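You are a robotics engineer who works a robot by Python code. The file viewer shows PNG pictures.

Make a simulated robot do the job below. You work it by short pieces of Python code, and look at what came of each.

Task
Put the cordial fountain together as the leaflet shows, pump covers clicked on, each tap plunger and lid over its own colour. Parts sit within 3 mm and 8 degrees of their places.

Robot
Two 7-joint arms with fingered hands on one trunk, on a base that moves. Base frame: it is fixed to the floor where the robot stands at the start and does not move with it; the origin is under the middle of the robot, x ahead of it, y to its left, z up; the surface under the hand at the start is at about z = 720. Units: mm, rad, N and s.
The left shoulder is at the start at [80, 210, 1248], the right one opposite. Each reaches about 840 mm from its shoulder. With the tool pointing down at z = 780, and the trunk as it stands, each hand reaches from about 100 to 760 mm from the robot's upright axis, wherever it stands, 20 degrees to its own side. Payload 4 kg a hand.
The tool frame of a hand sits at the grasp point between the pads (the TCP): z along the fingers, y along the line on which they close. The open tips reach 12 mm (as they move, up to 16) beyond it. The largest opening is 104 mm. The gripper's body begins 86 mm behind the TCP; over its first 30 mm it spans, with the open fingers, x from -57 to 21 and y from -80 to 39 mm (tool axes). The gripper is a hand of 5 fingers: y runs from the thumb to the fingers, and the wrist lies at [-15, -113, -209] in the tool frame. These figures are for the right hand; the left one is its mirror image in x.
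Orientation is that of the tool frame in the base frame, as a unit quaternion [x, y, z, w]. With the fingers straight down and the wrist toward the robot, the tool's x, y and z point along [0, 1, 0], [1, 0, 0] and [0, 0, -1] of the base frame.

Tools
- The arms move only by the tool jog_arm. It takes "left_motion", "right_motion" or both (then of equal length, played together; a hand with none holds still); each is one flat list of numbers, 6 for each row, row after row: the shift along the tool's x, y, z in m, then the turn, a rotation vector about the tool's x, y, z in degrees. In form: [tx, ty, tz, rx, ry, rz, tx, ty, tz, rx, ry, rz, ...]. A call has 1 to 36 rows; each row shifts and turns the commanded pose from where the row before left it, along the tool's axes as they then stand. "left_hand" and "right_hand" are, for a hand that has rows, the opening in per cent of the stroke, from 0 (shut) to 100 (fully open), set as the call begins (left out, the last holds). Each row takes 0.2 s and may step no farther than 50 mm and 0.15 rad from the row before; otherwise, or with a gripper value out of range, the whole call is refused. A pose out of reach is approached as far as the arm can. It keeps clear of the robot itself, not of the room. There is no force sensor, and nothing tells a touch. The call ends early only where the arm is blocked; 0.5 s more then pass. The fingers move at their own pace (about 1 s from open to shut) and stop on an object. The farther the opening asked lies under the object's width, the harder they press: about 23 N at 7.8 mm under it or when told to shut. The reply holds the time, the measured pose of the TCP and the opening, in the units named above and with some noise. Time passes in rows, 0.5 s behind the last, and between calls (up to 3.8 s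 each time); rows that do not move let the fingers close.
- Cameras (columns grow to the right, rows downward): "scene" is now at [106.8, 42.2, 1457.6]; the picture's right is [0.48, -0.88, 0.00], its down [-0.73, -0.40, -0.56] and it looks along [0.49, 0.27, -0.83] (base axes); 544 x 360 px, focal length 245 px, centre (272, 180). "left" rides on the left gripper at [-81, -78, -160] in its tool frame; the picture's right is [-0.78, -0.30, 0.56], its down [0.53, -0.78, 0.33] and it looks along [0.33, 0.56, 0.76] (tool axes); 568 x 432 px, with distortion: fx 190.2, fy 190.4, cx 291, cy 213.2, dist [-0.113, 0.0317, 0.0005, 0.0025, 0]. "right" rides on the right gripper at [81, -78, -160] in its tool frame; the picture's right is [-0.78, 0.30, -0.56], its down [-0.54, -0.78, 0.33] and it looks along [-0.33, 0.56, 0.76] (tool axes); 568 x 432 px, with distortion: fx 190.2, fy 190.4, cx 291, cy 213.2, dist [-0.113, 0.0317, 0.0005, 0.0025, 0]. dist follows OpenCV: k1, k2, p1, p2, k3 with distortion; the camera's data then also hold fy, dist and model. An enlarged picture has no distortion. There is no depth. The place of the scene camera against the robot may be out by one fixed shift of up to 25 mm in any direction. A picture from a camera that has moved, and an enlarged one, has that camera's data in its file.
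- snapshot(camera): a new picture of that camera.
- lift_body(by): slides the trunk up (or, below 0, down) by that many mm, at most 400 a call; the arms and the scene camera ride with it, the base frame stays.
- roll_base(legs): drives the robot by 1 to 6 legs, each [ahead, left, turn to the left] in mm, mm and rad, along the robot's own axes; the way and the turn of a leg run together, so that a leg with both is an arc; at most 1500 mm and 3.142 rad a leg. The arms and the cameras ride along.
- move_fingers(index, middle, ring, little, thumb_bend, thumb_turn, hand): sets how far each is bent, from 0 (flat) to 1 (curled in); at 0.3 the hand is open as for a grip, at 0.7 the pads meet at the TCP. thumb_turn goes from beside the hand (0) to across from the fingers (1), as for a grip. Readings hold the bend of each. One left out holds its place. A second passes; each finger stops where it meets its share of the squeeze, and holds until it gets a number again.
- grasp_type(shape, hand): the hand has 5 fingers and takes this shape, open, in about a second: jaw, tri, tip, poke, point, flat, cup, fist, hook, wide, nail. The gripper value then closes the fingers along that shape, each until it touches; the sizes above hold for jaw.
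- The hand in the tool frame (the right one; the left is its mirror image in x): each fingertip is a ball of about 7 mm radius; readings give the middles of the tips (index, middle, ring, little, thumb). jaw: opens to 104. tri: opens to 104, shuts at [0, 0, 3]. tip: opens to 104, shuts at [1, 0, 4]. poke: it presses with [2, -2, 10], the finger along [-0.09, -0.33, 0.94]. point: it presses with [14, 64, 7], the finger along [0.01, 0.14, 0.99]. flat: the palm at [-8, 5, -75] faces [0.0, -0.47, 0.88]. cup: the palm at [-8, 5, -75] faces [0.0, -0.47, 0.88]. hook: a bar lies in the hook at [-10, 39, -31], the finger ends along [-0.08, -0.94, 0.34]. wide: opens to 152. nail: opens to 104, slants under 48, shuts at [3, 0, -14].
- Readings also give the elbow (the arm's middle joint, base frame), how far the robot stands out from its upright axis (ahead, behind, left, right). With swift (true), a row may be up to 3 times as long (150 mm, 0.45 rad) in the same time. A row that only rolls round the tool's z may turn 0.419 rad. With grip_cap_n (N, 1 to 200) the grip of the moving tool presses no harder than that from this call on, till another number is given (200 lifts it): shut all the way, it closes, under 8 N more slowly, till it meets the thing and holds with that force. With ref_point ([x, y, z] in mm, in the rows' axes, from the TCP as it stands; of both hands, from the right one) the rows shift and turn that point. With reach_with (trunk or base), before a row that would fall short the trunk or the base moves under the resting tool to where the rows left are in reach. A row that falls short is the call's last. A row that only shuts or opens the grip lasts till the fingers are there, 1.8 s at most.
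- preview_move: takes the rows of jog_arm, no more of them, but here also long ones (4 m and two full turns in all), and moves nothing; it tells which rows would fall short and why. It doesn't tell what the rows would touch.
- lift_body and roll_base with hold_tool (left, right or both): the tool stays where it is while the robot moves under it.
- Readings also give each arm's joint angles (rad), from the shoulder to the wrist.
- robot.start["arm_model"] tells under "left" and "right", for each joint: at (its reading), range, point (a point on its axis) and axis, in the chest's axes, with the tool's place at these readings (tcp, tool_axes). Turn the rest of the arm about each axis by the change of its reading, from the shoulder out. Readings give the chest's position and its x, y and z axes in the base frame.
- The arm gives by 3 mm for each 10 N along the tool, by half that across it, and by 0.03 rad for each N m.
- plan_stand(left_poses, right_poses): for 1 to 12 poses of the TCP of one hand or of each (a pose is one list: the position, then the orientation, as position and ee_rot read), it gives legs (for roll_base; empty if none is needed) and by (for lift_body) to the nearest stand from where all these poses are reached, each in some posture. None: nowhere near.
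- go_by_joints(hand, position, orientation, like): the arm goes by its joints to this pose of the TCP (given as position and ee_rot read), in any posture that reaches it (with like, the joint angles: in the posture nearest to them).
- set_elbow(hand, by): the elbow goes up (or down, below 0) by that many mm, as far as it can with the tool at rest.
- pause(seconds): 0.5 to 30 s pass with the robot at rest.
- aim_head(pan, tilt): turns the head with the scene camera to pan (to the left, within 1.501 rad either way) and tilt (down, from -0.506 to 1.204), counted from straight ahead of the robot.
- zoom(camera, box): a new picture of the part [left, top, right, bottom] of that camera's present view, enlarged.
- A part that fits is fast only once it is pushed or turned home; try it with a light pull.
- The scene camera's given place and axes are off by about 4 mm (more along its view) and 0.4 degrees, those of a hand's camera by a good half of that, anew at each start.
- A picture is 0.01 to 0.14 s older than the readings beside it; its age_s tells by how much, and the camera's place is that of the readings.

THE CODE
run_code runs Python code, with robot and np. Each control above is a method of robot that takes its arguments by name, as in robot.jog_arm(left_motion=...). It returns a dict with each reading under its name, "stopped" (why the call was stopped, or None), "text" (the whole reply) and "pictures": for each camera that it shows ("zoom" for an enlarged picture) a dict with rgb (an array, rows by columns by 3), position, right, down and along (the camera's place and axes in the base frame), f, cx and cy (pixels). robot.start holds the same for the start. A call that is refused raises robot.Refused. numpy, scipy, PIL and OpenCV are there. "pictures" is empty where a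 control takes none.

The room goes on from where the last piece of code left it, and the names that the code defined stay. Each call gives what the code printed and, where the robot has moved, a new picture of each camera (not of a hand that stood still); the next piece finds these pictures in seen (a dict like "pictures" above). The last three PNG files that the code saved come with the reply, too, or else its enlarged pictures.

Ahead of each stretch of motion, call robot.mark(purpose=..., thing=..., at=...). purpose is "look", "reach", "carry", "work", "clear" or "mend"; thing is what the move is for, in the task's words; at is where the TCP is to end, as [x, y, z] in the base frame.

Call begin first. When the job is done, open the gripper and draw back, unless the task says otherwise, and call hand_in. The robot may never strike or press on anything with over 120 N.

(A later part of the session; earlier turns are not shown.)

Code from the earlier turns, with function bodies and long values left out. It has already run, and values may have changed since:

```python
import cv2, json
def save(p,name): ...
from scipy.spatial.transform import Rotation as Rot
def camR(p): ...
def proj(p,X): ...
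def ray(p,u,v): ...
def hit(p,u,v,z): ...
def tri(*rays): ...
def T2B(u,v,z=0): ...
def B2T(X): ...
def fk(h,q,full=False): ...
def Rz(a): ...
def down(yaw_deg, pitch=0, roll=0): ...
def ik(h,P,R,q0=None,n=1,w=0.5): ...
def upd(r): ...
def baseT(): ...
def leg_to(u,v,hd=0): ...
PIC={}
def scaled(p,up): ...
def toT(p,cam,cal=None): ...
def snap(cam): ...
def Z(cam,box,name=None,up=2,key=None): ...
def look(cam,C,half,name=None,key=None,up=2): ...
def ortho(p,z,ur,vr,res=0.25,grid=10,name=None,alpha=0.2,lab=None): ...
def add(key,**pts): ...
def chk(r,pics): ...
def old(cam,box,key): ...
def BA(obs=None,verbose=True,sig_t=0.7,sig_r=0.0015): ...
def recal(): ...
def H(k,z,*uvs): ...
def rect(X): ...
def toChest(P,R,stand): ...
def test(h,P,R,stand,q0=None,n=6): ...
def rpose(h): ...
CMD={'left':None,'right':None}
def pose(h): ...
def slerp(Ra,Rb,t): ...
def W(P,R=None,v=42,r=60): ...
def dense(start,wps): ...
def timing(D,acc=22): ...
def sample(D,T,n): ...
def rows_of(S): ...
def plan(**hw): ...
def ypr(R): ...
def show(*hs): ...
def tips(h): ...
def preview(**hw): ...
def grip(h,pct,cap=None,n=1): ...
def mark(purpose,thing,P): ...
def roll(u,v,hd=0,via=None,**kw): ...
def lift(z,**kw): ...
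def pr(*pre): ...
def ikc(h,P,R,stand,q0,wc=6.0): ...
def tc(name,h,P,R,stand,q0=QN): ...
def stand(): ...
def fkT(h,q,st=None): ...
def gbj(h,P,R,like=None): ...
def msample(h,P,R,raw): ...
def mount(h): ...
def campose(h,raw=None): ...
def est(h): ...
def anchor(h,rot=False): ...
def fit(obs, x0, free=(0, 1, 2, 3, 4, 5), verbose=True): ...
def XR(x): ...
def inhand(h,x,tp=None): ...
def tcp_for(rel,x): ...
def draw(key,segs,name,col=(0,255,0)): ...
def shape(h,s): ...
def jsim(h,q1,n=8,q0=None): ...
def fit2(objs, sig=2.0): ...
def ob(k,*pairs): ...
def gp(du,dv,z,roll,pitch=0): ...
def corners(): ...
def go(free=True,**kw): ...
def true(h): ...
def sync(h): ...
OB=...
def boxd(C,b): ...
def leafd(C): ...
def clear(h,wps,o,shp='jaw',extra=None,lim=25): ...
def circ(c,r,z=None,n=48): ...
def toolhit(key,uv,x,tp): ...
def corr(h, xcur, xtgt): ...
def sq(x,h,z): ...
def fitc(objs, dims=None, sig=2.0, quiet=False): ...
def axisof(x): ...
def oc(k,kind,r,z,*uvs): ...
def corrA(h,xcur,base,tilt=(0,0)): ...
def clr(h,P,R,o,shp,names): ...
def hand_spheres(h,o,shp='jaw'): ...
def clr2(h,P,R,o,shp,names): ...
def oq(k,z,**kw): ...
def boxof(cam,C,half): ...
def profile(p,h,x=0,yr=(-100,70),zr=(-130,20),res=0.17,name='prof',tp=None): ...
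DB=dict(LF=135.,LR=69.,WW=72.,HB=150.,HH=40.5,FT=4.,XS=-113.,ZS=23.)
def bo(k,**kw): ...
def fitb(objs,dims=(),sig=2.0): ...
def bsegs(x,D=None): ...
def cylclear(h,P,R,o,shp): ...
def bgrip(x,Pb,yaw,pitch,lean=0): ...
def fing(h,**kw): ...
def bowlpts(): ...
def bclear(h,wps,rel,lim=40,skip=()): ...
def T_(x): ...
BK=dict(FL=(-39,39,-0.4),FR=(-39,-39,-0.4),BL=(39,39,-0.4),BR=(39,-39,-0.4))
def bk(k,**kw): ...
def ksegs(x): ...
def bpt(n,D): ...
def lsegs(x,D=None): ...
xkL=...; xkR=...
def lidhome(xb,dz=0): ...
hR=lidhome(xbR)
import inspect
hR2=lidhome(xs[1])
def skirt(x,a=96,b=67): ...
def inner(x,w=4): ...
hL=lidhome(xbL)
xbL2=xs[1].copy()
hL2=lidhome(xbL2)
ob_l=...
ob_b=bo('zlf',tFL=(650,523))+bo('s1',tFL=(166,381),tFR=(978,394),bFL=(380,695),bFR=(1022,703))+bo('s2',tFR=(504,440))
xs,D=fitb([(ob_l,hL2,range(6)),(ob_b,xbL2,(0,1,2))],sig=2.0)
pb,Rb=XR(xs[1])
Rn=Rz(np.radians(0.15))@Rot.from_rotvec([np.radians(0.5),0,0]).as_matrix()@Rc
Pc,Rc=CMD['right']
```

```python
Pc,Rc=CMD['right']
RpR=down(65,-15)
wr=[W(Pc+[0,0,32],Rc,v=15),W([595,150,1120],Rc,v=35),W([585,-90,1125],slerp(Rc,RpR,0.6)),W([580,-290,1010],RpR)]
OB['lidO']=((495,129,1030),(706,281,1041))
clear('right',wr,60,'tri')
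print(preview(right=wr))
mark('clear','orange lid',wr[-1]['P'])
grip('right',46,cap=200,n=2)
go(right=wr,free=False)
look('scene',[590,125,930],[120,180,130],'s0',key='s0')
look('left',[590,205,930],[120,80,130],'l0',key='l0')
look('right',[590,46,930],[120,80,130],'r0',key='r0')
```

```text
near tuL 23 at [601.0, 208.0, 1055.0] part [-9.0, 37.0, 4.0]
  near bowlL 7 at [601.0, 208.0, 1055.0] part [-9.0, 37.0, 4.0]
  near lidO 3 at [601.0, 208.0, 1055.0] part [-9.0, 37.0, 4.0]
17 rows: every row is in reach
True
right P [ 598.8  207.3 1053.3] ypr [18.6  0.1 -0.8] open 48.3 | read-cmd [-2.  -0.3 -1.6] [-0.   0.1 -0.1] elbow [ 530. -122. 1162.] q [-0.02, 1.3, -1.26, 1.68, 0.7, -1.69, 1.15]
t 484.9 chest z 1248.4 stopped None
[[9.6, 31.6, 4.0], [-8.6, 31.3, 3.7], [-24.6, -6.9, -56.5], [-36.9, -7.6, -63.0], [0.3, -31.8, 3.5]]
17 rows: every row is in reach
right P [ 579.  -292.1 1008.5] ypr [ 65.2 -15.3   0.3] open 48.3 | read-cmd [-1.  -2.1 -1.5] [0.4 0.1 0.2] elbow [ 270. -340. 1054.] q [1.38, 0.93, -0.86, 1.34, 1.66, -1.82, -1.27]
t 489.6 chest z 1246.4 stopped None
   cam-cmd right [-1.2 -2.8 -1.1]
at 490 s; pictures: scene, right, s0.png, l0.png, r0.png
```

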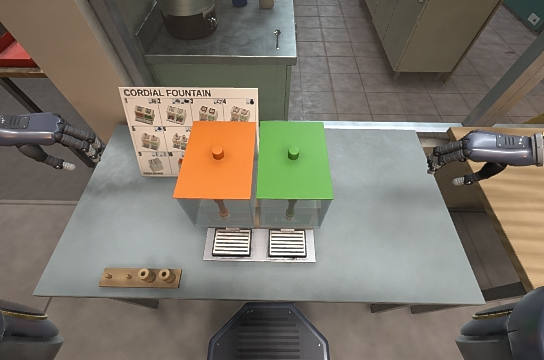

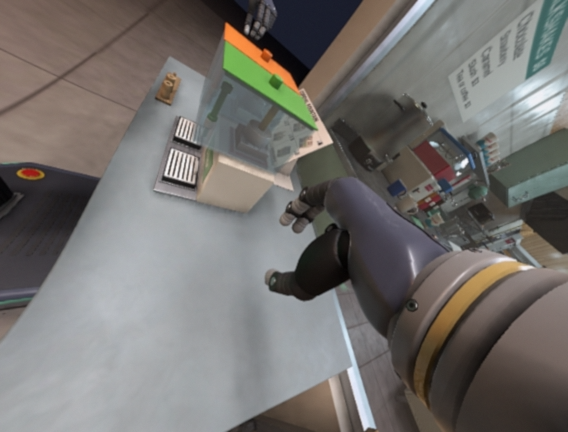

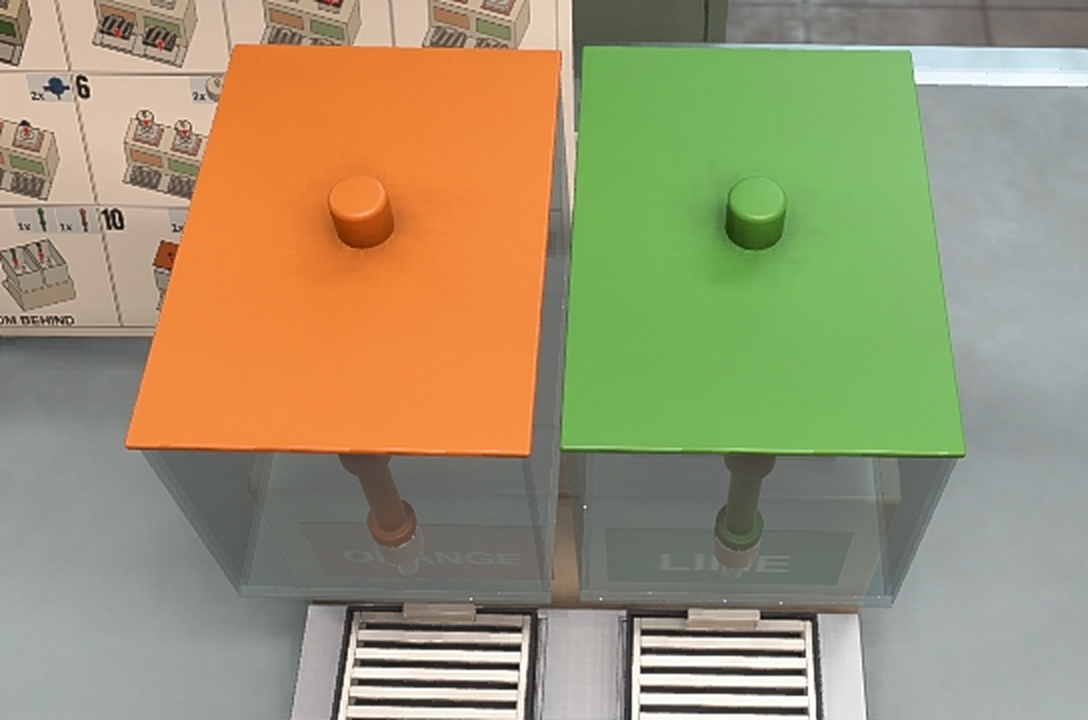

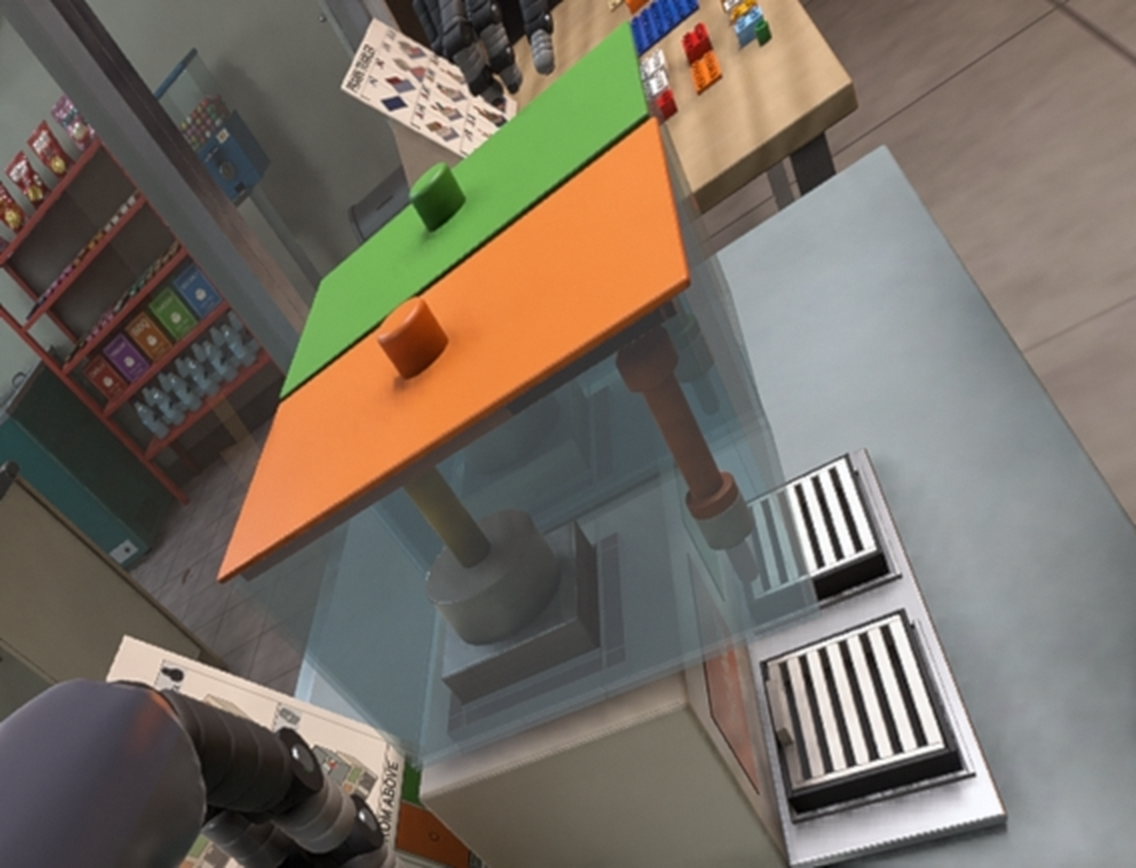

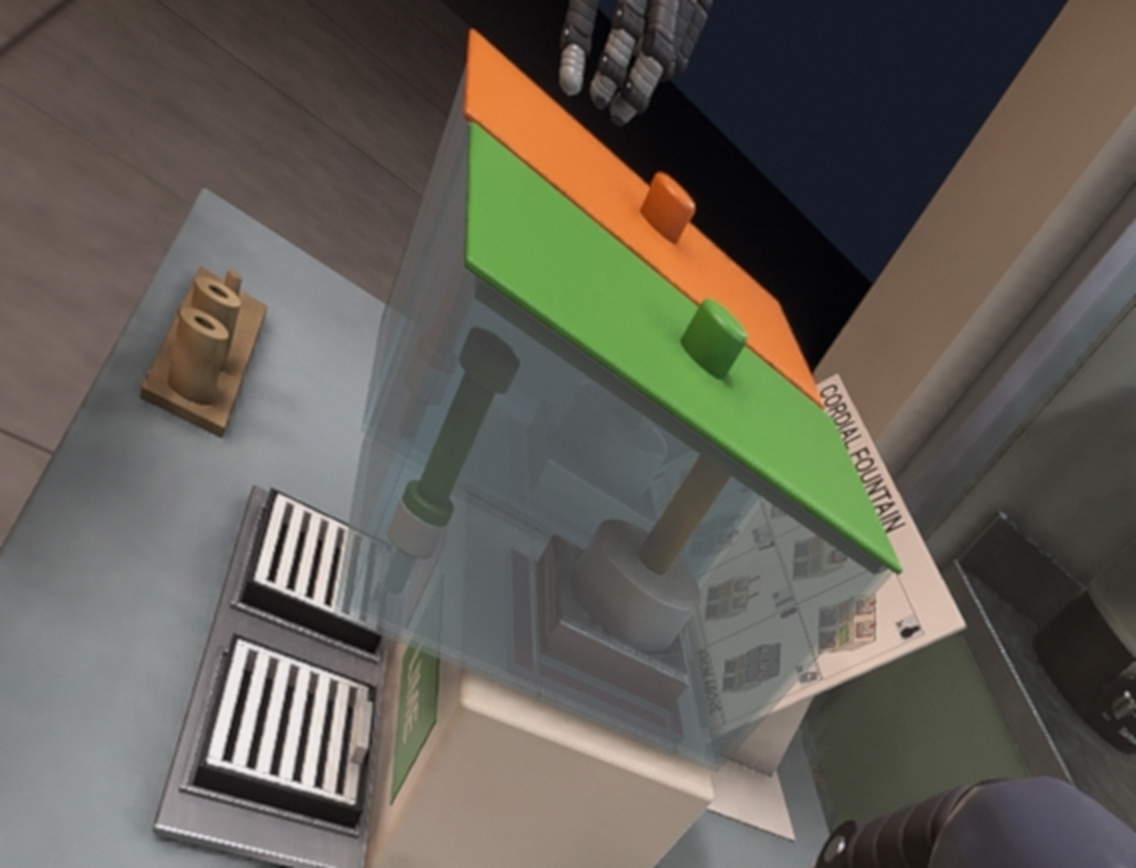

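```python
print(BK); print({k:OB[k] for k in('platL','platR','pinL','pinR','body','trays')})
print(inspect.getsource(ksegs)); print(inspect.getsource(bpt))
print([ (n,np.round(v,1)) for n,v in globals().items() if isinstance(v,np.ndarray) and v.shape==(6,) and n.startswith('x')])
oO=bo('s0',lBL=(233,45),lBR=(561,51),lFL=(125,443),lFR=(530,452),knob=(357,197))+bo('l0',lFR=(655,118),lFL=(689,278),lBL=(218,576),lBR=(280,402))+bo('r0',lFL=(473,29),lFR=(466,115),lBL=(779,302))
oG=bo('s0',lBL=(582,46),lBR=(910,51),lFL=(560,445),lFR=(965,452),knob=(756,198))+bo('l0',lFR=(627,22),lFL=(649,113),lBR=(321,279),lBL=(280,393))+bo('r0',lFL=(472,122),lFR=(467,261),lBR=(901,568))
xs,D=fitb([(oO,hL2,range(6)),(oG,hR2,range(6))])
xO_f,xG_f=xs
```

```text
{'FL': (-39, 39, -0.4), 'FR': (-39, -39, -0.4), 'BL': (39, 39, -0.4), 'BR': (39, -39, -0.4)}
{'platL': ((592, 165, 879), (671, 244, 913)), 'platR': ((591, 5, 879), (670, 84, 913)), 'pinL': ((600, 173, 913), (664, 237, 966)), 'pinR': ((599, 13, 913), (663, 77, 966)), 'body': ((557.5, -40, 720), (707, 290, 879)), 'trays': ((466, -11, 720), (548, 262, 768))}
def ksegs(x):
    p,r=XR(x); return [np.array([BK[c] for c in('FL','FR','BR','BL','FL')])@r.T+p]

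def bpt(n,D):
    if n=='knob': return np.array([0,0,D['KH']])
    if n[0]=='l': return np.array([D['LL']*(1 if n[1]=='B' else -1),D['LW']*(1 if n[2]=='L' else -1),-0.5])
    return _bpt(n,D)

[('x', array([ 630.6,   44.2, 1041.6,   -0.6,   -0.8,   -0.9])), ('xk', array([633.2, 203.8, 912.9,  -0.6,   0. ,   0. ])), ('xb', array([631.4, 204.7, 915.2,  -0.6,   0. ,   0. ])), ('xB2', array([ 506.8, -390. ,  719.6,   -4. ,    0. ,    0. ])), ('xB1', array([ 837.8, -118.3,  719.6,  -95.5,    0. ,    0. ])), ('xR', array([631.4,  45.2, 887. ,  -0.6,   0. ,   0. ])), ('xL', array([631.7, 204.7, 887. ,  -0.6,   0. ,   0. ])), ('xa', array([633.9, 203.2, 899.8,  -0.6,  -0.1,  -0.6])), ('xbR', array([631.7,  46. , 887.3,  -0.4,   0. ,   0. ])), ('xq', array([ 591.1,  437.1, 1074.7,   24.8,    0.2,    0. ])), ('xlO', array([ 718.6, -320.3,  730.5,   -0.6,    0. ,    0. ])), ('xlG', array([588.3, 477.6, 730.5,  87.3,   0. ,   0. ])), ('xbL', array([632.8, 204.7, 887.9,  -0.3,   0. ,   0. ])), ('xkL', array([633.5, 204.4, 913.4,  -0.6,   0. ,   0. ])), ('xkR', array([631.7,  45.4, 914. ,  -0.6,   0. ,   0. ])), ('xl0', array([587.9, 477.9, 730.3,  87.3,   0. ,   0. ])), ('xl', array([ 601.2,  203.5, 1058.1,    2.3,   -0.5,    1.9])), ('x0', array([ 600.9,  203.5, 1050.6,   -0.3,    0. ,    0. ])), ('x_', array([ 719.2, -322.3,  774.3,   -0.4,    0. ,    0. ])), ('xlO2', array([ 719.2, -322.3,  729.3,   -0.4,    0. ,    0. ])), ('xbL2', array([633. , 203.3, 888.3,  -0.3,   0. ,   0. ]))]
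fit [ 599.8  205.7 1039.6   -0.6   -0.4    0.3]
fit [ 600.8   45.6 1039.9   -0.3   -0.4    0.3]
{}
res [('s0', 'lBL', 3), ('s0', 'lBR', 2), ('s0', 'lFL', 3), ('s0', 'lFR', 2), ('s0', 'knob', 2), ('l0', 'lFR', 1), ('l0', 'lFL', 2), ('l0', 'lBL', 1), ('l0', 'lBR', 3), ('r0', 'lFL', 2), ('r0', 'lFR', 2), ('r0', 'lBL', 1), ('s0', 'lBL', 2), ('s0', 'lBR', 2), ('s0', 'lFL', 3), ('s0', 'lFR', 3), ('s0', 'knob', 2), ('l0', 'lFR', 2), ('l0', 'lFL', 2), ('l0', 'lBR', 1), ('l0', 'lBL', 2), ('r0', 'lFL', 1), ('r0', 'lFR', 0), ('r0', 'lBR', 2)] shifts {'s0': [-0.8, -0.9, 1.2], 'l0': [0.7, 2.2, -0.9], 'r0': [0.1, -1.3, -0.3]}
at 490 s; pictures: none, as the robot has not moved
```

```python
look('left',[632,205,900],[60,60,25],'l1',key='l1')
look('right',[632,46,900],[60,60,25],'r1',key='r1')
look('scene',[500,125,870],[25,170,45],'s1',key='s1')
```

```text
at 490 s; pictures: l1.png, r1.png, s1.png
```

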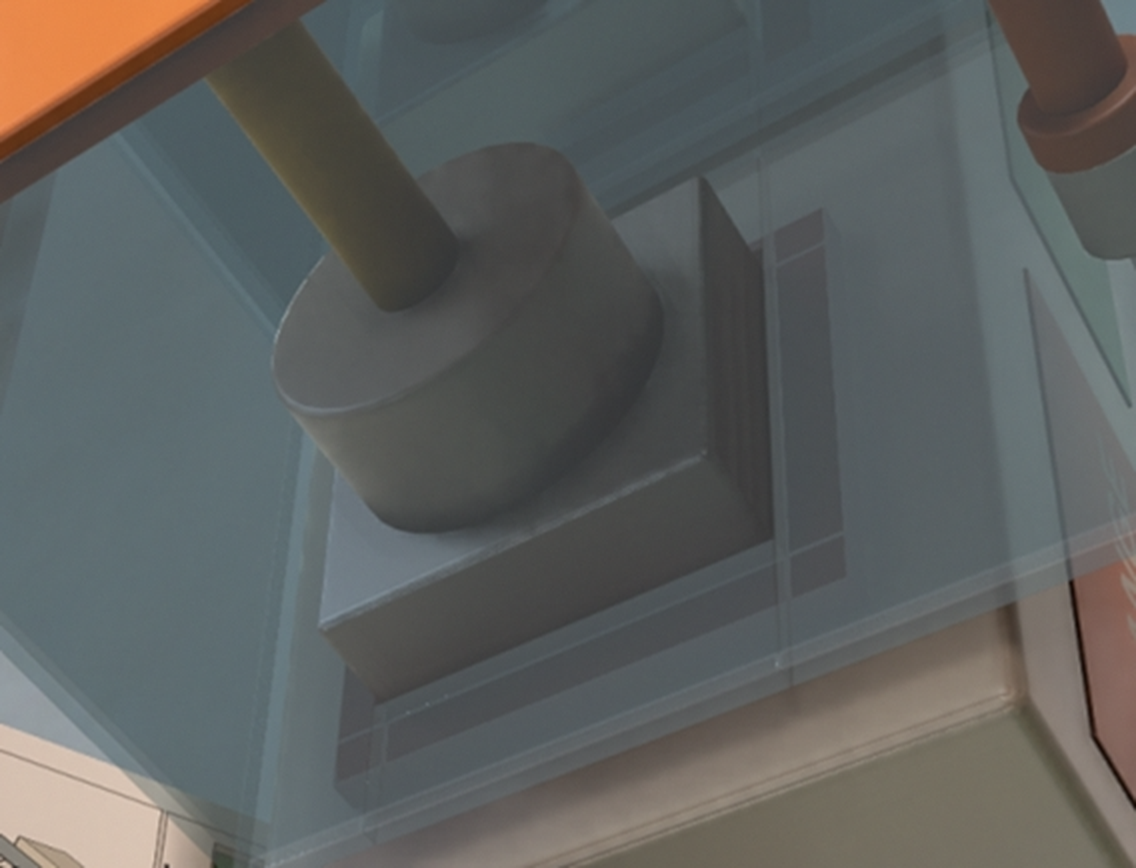

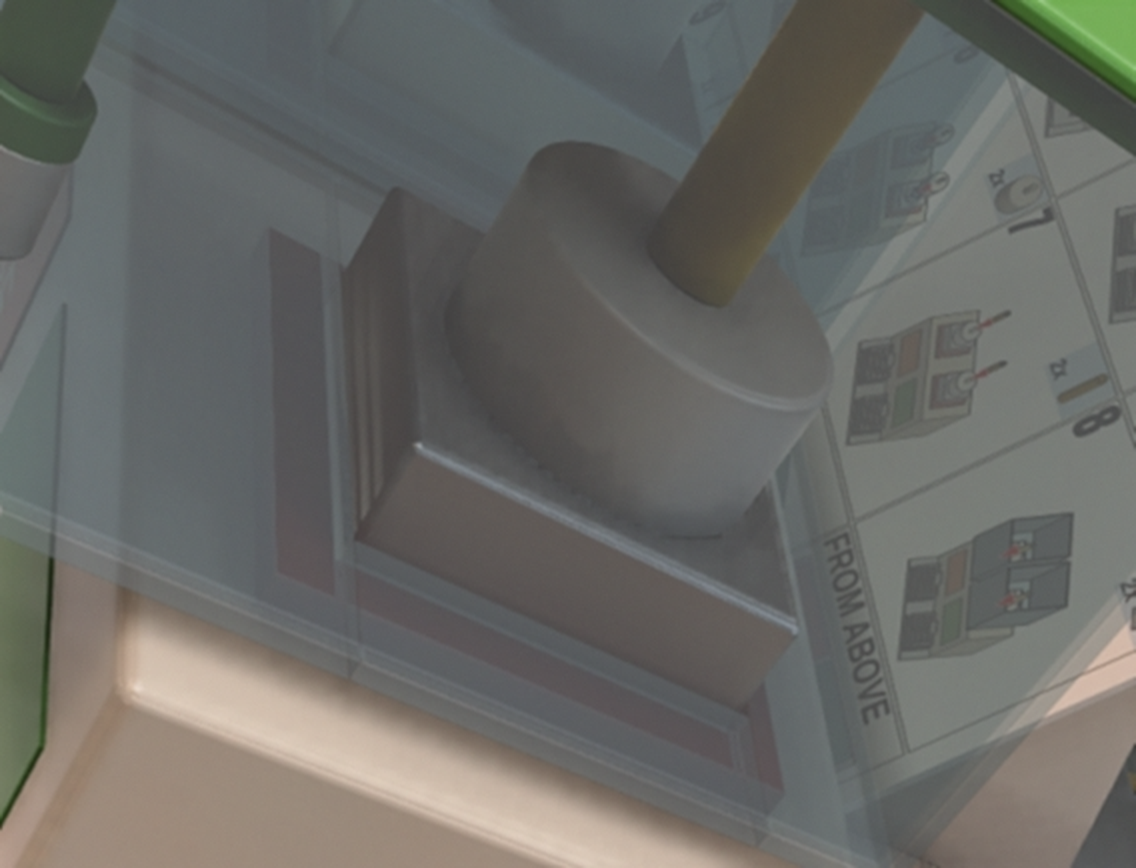

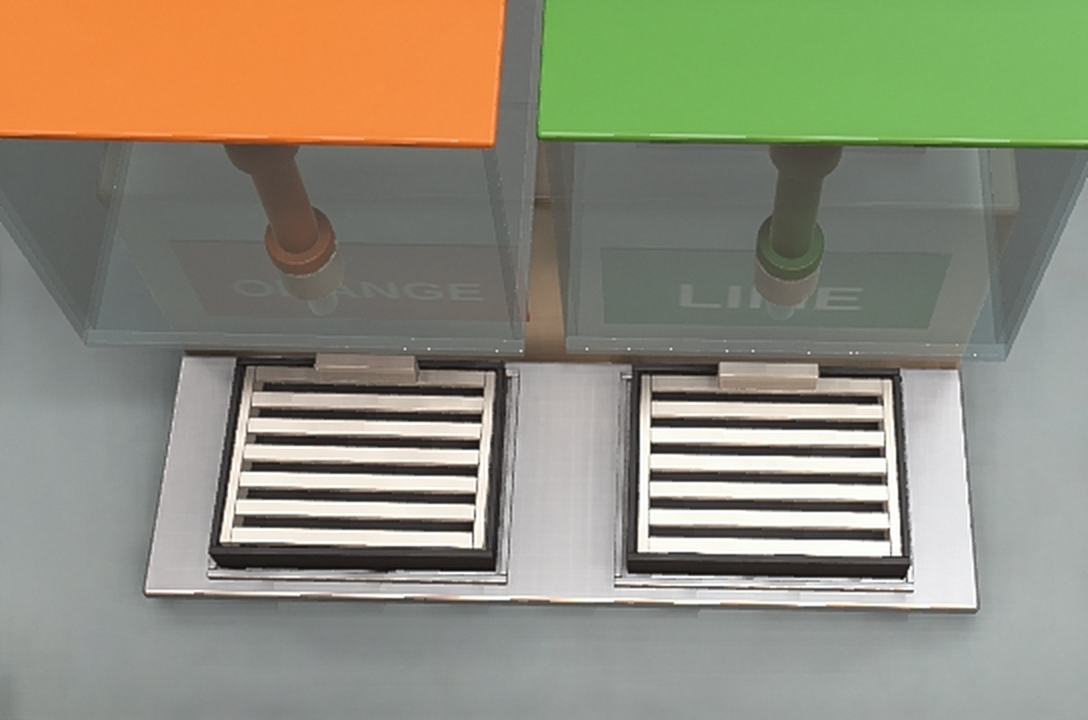

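```python
def crop(key,box,name,s=4):
    im=PIC[key]['rgb'][box[1]:box[3],box[0]:box[2]]
    im=cv2.resize(im,None,fx=s,fy=s,interpolation=cv2.INTER_CUBIC).astype(float)
    lo,hi=np.percentile(im,1),np.percentile(im,90); save(np.clip((im-lo)/(hi-lo)*255,0,255).astype(np.uint8),name+'.png')
crop('l0',(400,500,660,740),'cl'); crop('r0',(490,510,750,750),'cr')
```

```text
at 490 s; pictures: cl.png, cr.png
```

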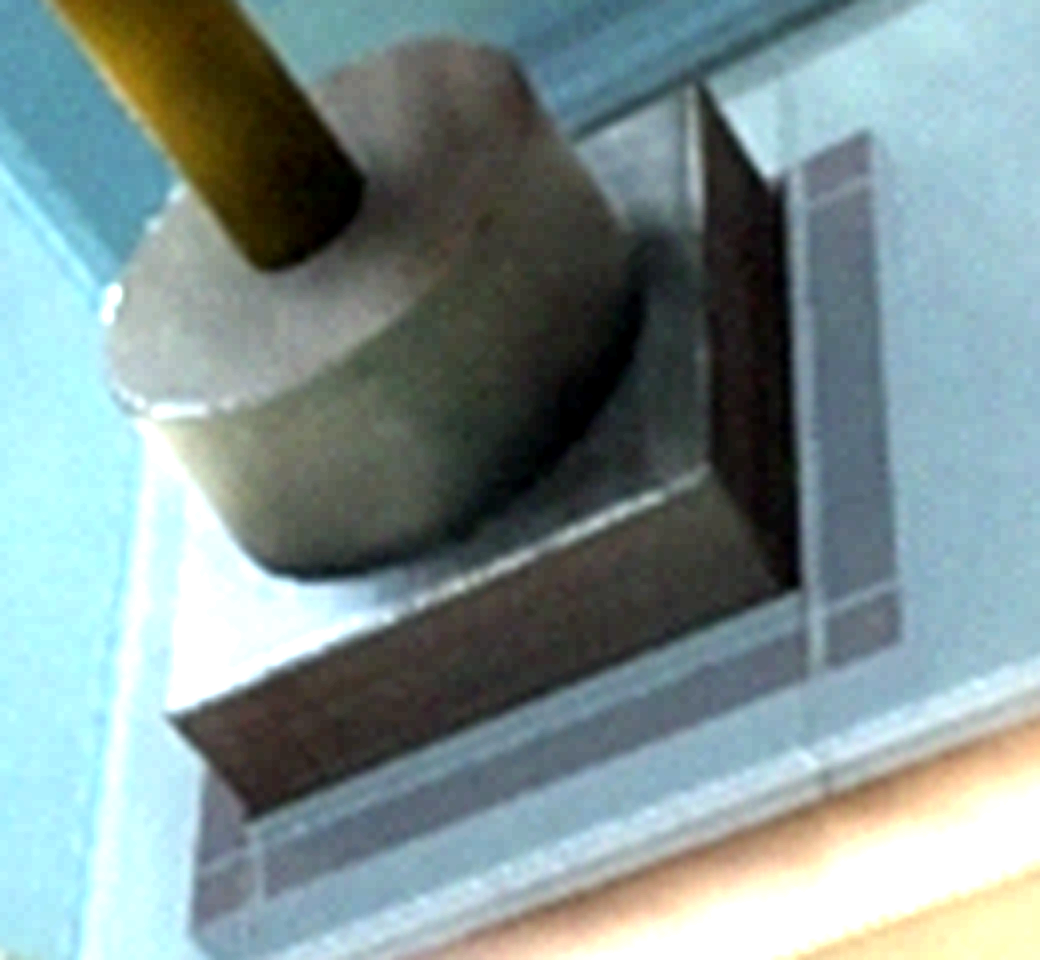

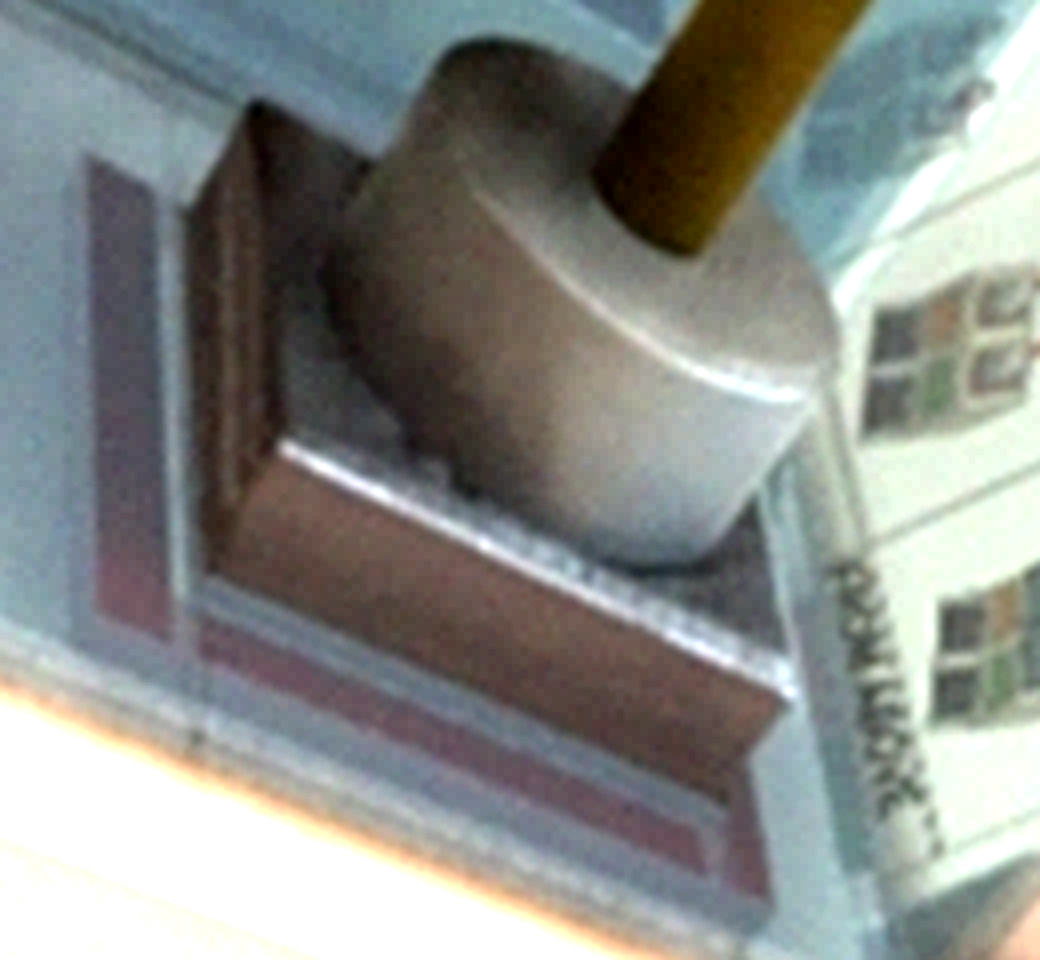

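```python
cl=lambda x,y:(400+x/4,500+y/4); cr=lambda x,y:(490+x/4,510+y/4)
okL=bk('l0',FL=cl(709,470),FR=cl(699,80),BL=cl(165,715)); okR=bk('r0',FR=cr(282,447),FL=cr(255,100),BR=cr(800,695))
k1=xkL.copy();k1[2]=913.2;k2=xkR.copy();k2[2]=913.2
for fr in ((0,1),(0,1,2)):
    xs,D=fitb([(oO,xO_f,(0,1,2,3)) if False else (oO,np.r_[xO_f[:4],0,0],(0,1,2,3)),(oG,np.r_[xG_f[:4],0,0],(0,1,2,3)),(okL,k1,fr),(okR,k2,fr)])
    for a,b in((0,2),(1,3)):
        p,R=XR(xs[b]); print('lid - nominal',R.T@(xs[a][:3]-p)-[-32.3,0,0])
```

```text
fit [ 599.7  205.4 1039.1   -0.6    0.     0. ]
fit [ 600.7   45.5 1039.5   -0.3    0.     0. ]
fit [632.9 208.  913.2  -0.6   0.    0. ]
fit [631.3  41.4 913.2  -0.6   0.    0. ]
{}
res [('s0', 'lBL', 2), ('s0', 'lBR', 2), ('s0', 'lFL', 2), ('s0', 'lFR', 2), ('s0', 'knob', 2), ('l0', 'lFR', 1), ('l0', 'lFL', 3), ('l0', 'lBL', 3), ('l0', 'lBR', 3), ('r0', 'lFL', 3), ('r0', 'lFR', 4), ('r0', 'lBL', 3), ('s0', 'lBL', 1), ('s0', 'lBR', 2), ('s0', 'lFL', 2), ('s0', 'lFR', 1), ('s0', 'knob', 2), ('l0', 'lFR', 3), ('l0', 'lFL', 3), ('l0', 'lBR', 2), ('l0', 'lBL', 4), ('r0', 'lFL', 1), ('r0', 'lFR', 2), ('r0', 'lBR', 3), ('l0', '.', 0), ('l0', '.', 1), ('l0', '.', 1), ('r0', '.', 0), ('r0', '.', 1), ('r0', '.', 1)] shifts {'s0': [-0.4, -1.0, 0.2], 'l0': [0.5, 2.2, -1.1], 'r0': [-0.0, -1.1, -0.4]}
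lid - nominal [ -0.9  -2.9 125.9]
lid - nominal [  1.7   3.9 126.3]
fit [ 599.7  205.4 1039.6   -0.6    0.     0. ]
fit [ 600.7   45.5 1039.9   -0.3    0.     0. ]
fit [632.1 210.1 915.2  -0.6   0.    0. ]
fit [630.1  38.3 915.5  -0.6   0.    0. ]
{}
res [('s0', 'lBL', 2), ('s0', 'lBR', 2), ('s0', 'lFL', 2), ('s0', 'lFR', 2), ('s0', 'knob', 2), ('l0', 'lFR', 1), ('l0', 'lFL', 3), ('l0', 'lBL', 3), ('l0', 'lBR', 3), ('r0', 'lFL', 3), ('r0', 'lFR', 3), ('r0', 'lBL', 3), ('s0', 'lBL', 1), ('s0', 'lBR', 2), ('s0', 'lFL', 2), ('s0', 'lFR', 1), ('s0', 'knob', 2), ('l0', 'lFR', 3), ('l0', 'lFL', 3), ('l0', 'lBR', 2), ('l0', 'lBL', 4), ('r0', 'lFL', 1), ('r0', 'lFR', 2), ('r0', 'lBR', 3), ('l0', '.', 0), ('l0', '.', 0), ('l0', '.', 0), ('r0', '.', 0), ('r0', '.', 0), ('r0', '.', 0)] shifts {'s0': [-0.4, -1.0, 0.6], 'l0': [0.5, 2.2, -0.7], 'r0': [-0.1, -1.1, 0.1]}
lid - nominal [ -0.   -5.  124.4]
lid - nominal [  2.8   6.9 124.4]
at 490 s; pictures: none, as the robot has not moved
```

```python
def looke(cam,C,half,key,p1=1,p2=97):
    look(cam,C,half,None,key=key)
    im=PIC[key]['rgb'].astype(float); im=cv2.GaussianBlur(im,(0,0),1.2)
    lo,hi=np.percentile(im,p1),np.percentile(im,p2); save(np.clip((im-lo)/(hi-lo)*255,0,255).astype(np.uint8),key+'.png')
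looke('left',hL[:3]+[-98,70,-6],9,'zlf',p2=70)
looke('left',hL[:3]+[98,70,-6],9,'zlb',p2=70)
looke('left',[633,244,895],[48,6,18],'zlk')
```

```text
at 490 s; pictures: zlf.png, zlb.png, zlk.png
```

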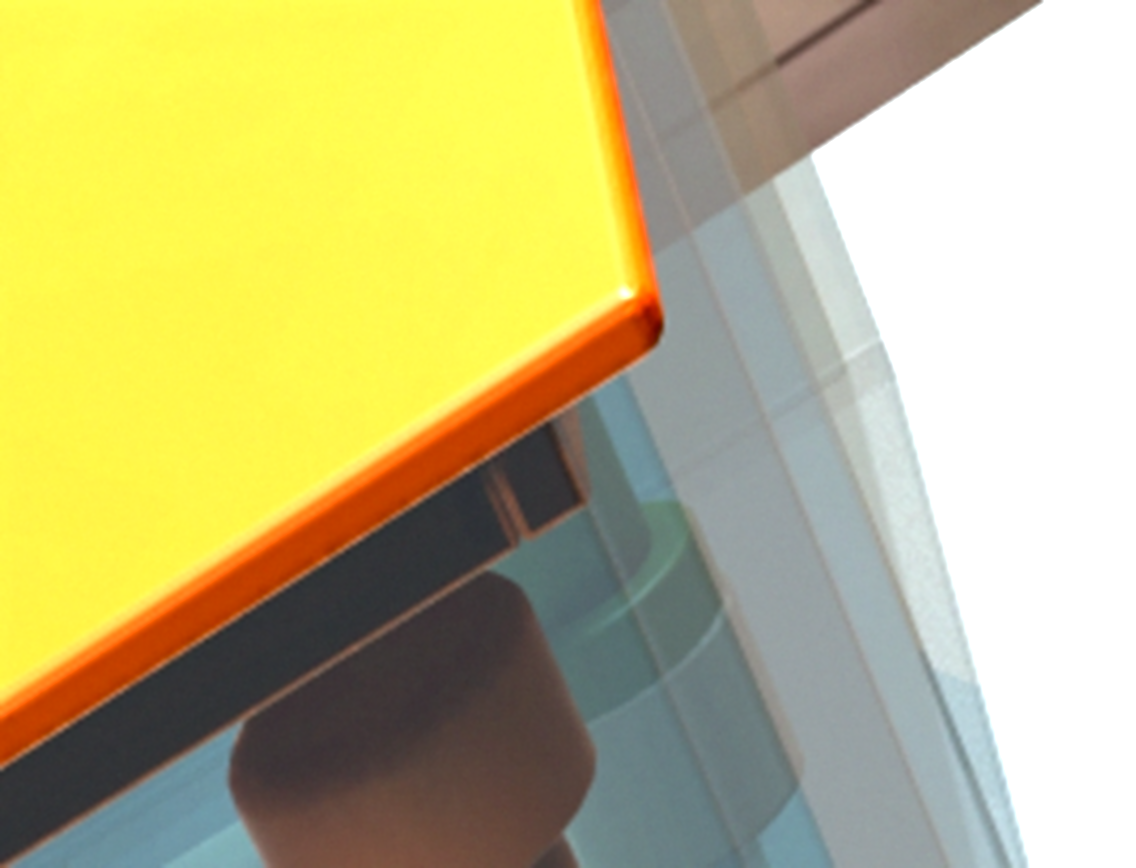

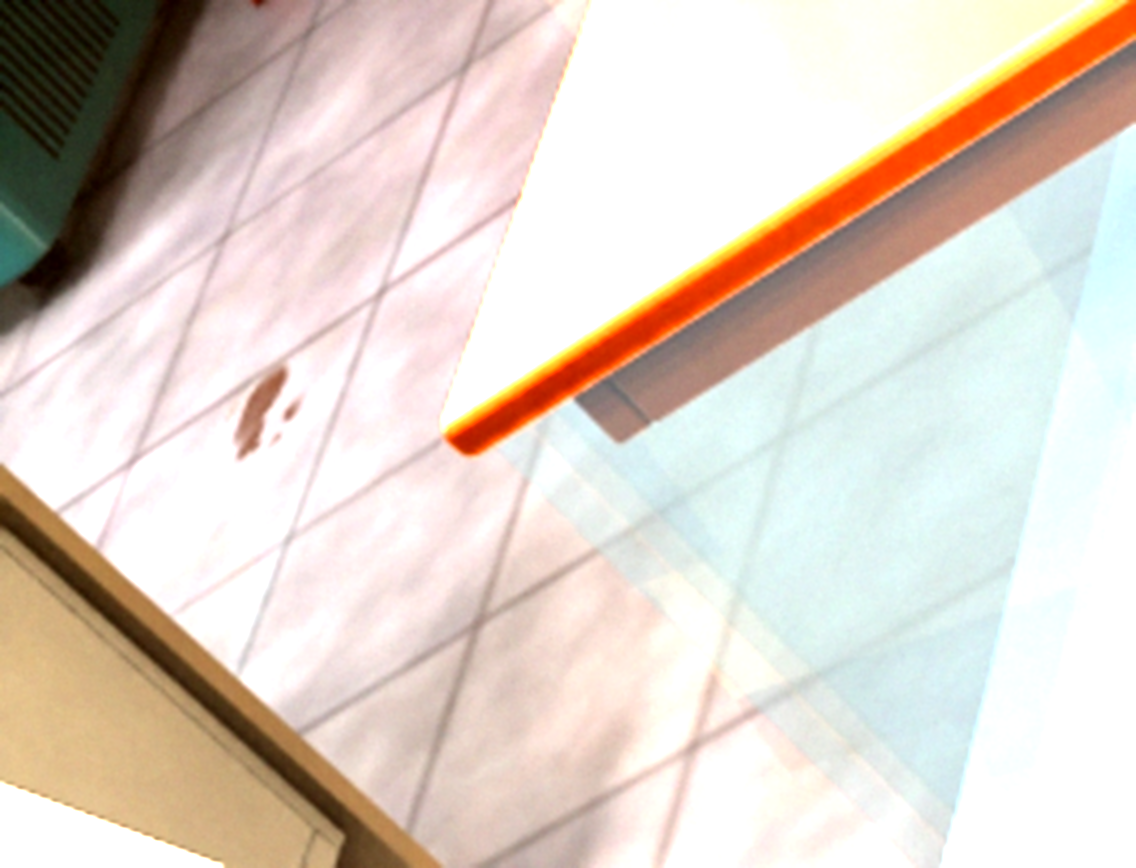

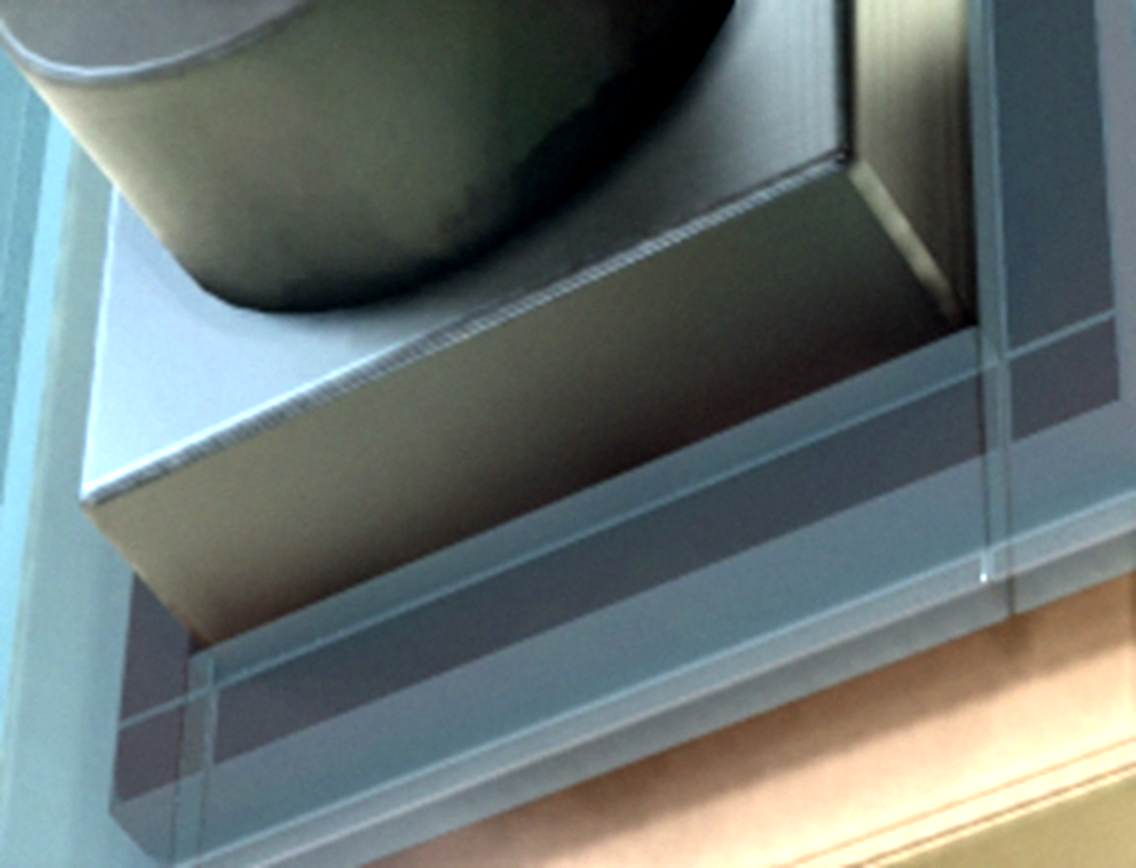

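```python
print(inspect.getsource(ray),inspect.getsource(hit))
def az(key,uv,z):
    return hit(PIC[key],uv[0],uv[1],z)
cam=np.array(hit(PIC['zlk'],568,434,1164.))
o_,d_=ray(PIC['zlk'],568,434); print(o_)
def lat(key,uv,ref):
    o,d=ray(PIC[key],*uv); t=np.array(ref[:2])-o[:2]; n=np.array([-t[1],t[0]])/np.linalg.norm(t)
    dd=d[:2]/np.linalg.norm(d[:2]); return float(n@(dd*np.linalg.norm(t))),n
for nm,ref,pts in(('front',(594,244),dict(btop=(850,162),bmid=(900,232),bbot=(958,315),htop=(978,325),hbot=(1002,358))),('back',(672,244),dict(btop=(81,503),bmid=(135,566),bbot=(212,643),htop=(189,653),hbot=(214,689)))):
    print(nm,{k:round(lat('zlk',v,ref)[0],2) for k,v in pts.items()},lat('zlk',pts['btop'],ref)[1])
looke('right',[632,6,895],[48,6,18],'zrk')
looke('right',hR[:3]+[-98,-70,-6],9,'zrf',p2=70)
looke('right',hR[:3]+[98,-70,-6],9,'zrb',p2=90)
```

```text
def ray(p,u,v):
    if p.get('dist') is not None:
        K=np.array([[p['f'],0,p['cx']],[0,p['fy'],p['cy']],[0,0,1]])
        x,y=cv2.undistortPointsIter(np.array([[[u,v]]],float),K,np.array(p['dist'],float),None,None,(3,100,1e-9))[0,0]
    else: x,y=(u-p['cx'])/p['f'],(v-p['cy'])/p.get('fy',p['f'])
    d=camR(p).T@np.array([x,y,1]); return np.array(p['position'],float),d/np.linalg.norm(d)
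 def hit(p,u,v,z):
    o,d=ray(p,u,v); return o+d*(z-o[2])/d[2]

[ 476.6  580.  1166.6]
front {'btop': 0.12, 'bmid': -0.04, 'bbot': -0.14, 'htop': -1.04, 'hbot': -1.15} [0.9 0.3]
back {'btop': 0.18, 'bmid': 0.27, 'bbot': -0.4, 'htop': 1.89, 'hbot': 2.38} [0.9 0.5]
at 490 s; pictures: zrk.png, zrf.png, zrb.png
```

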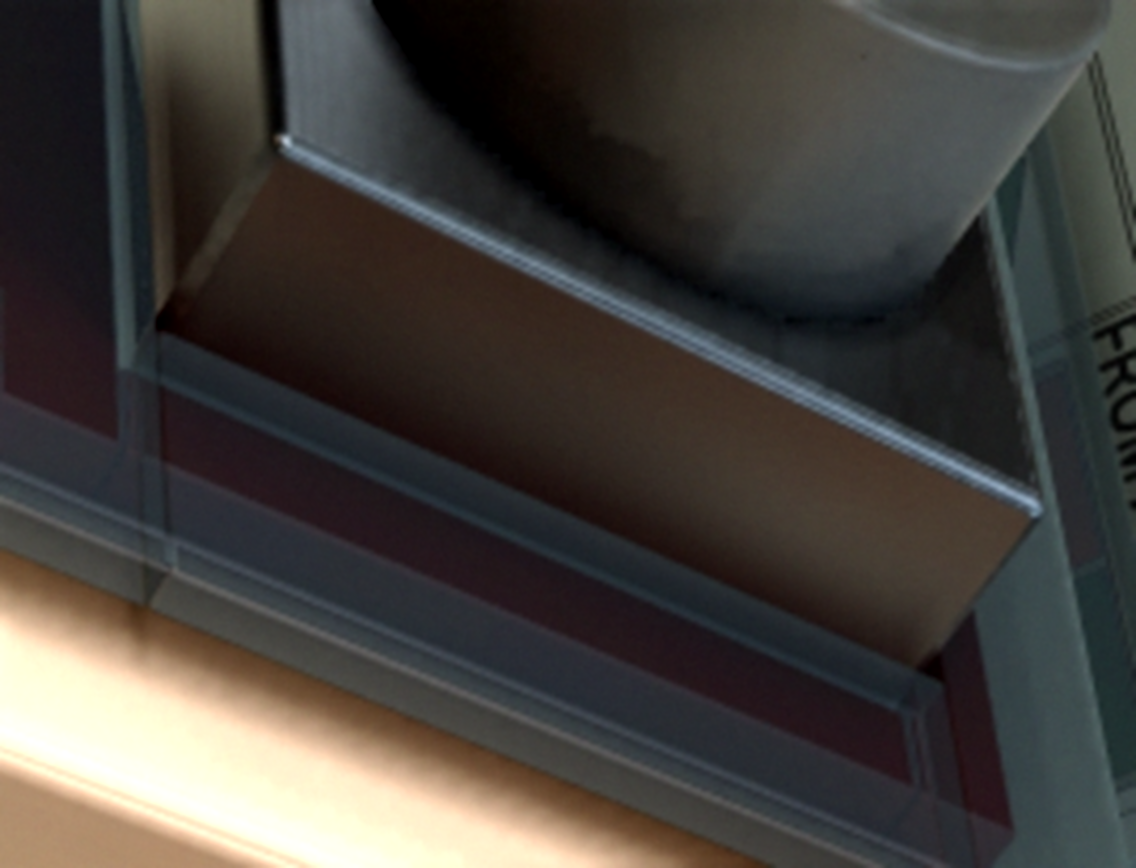

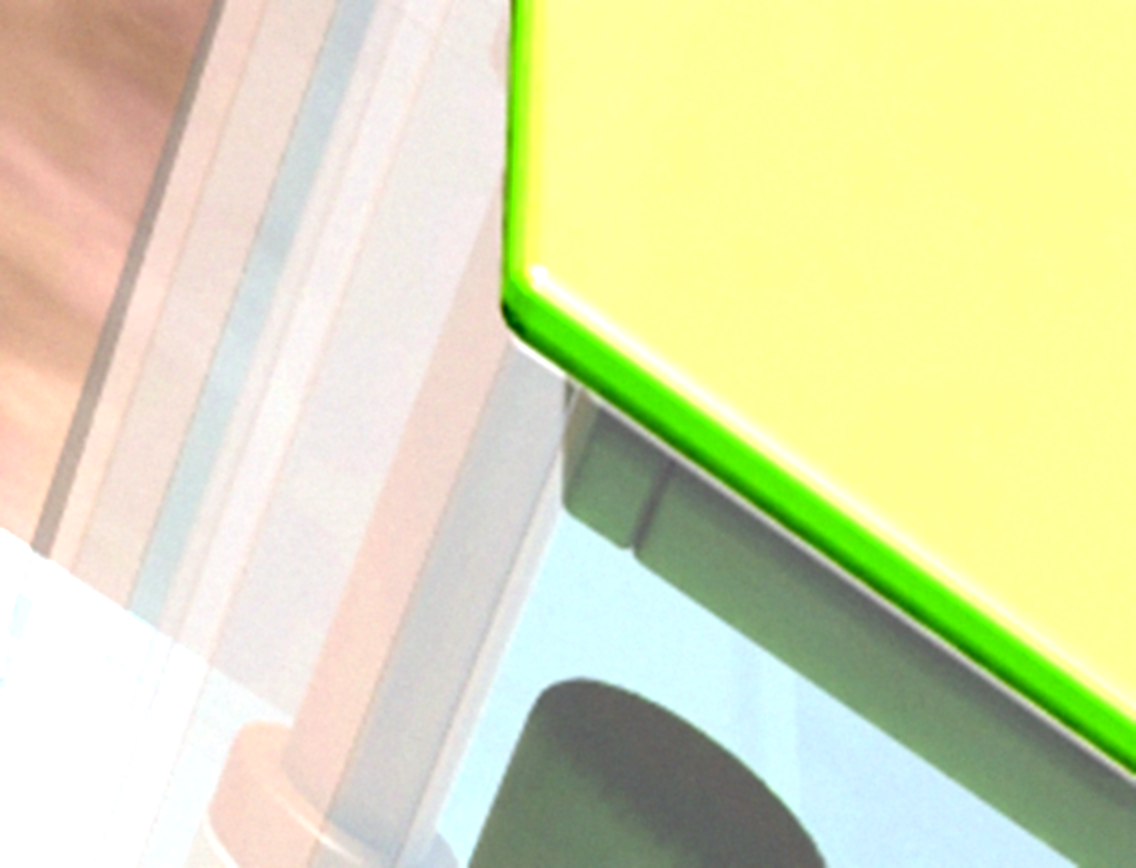

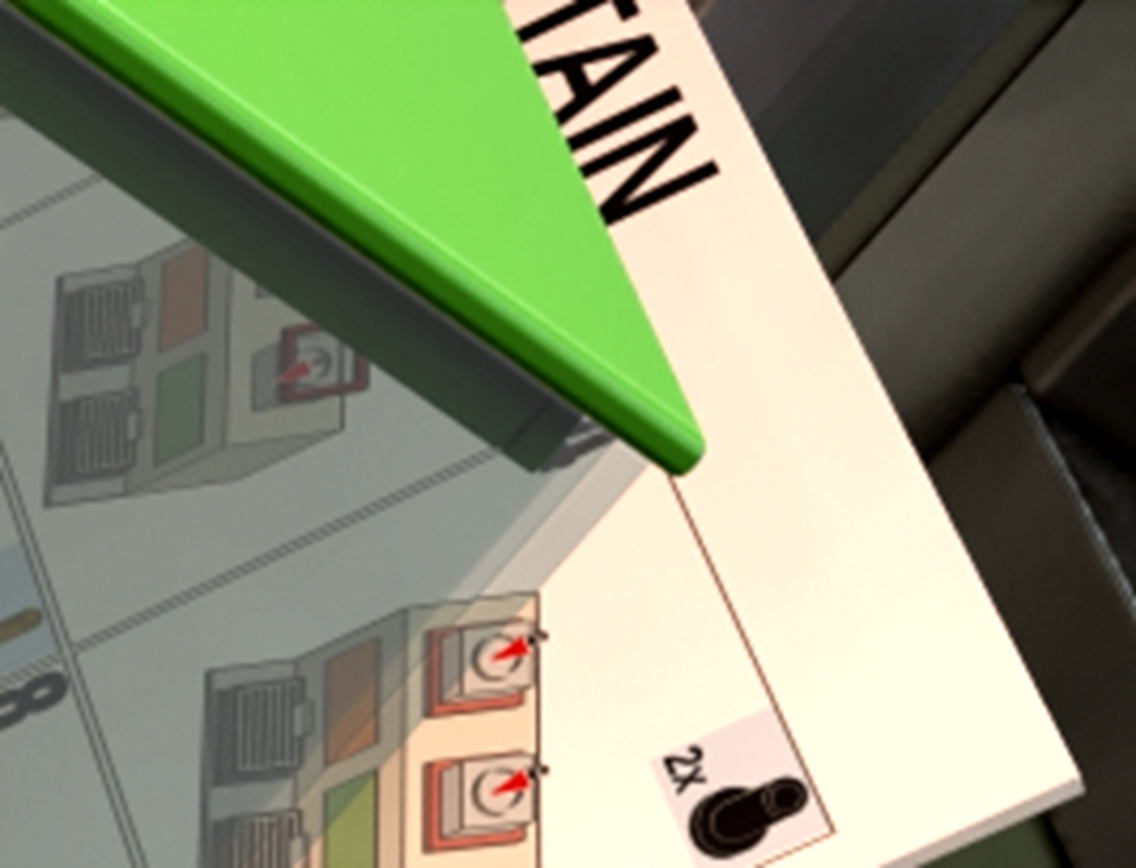

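Request:
hand_in()

```text
Handed in.
```

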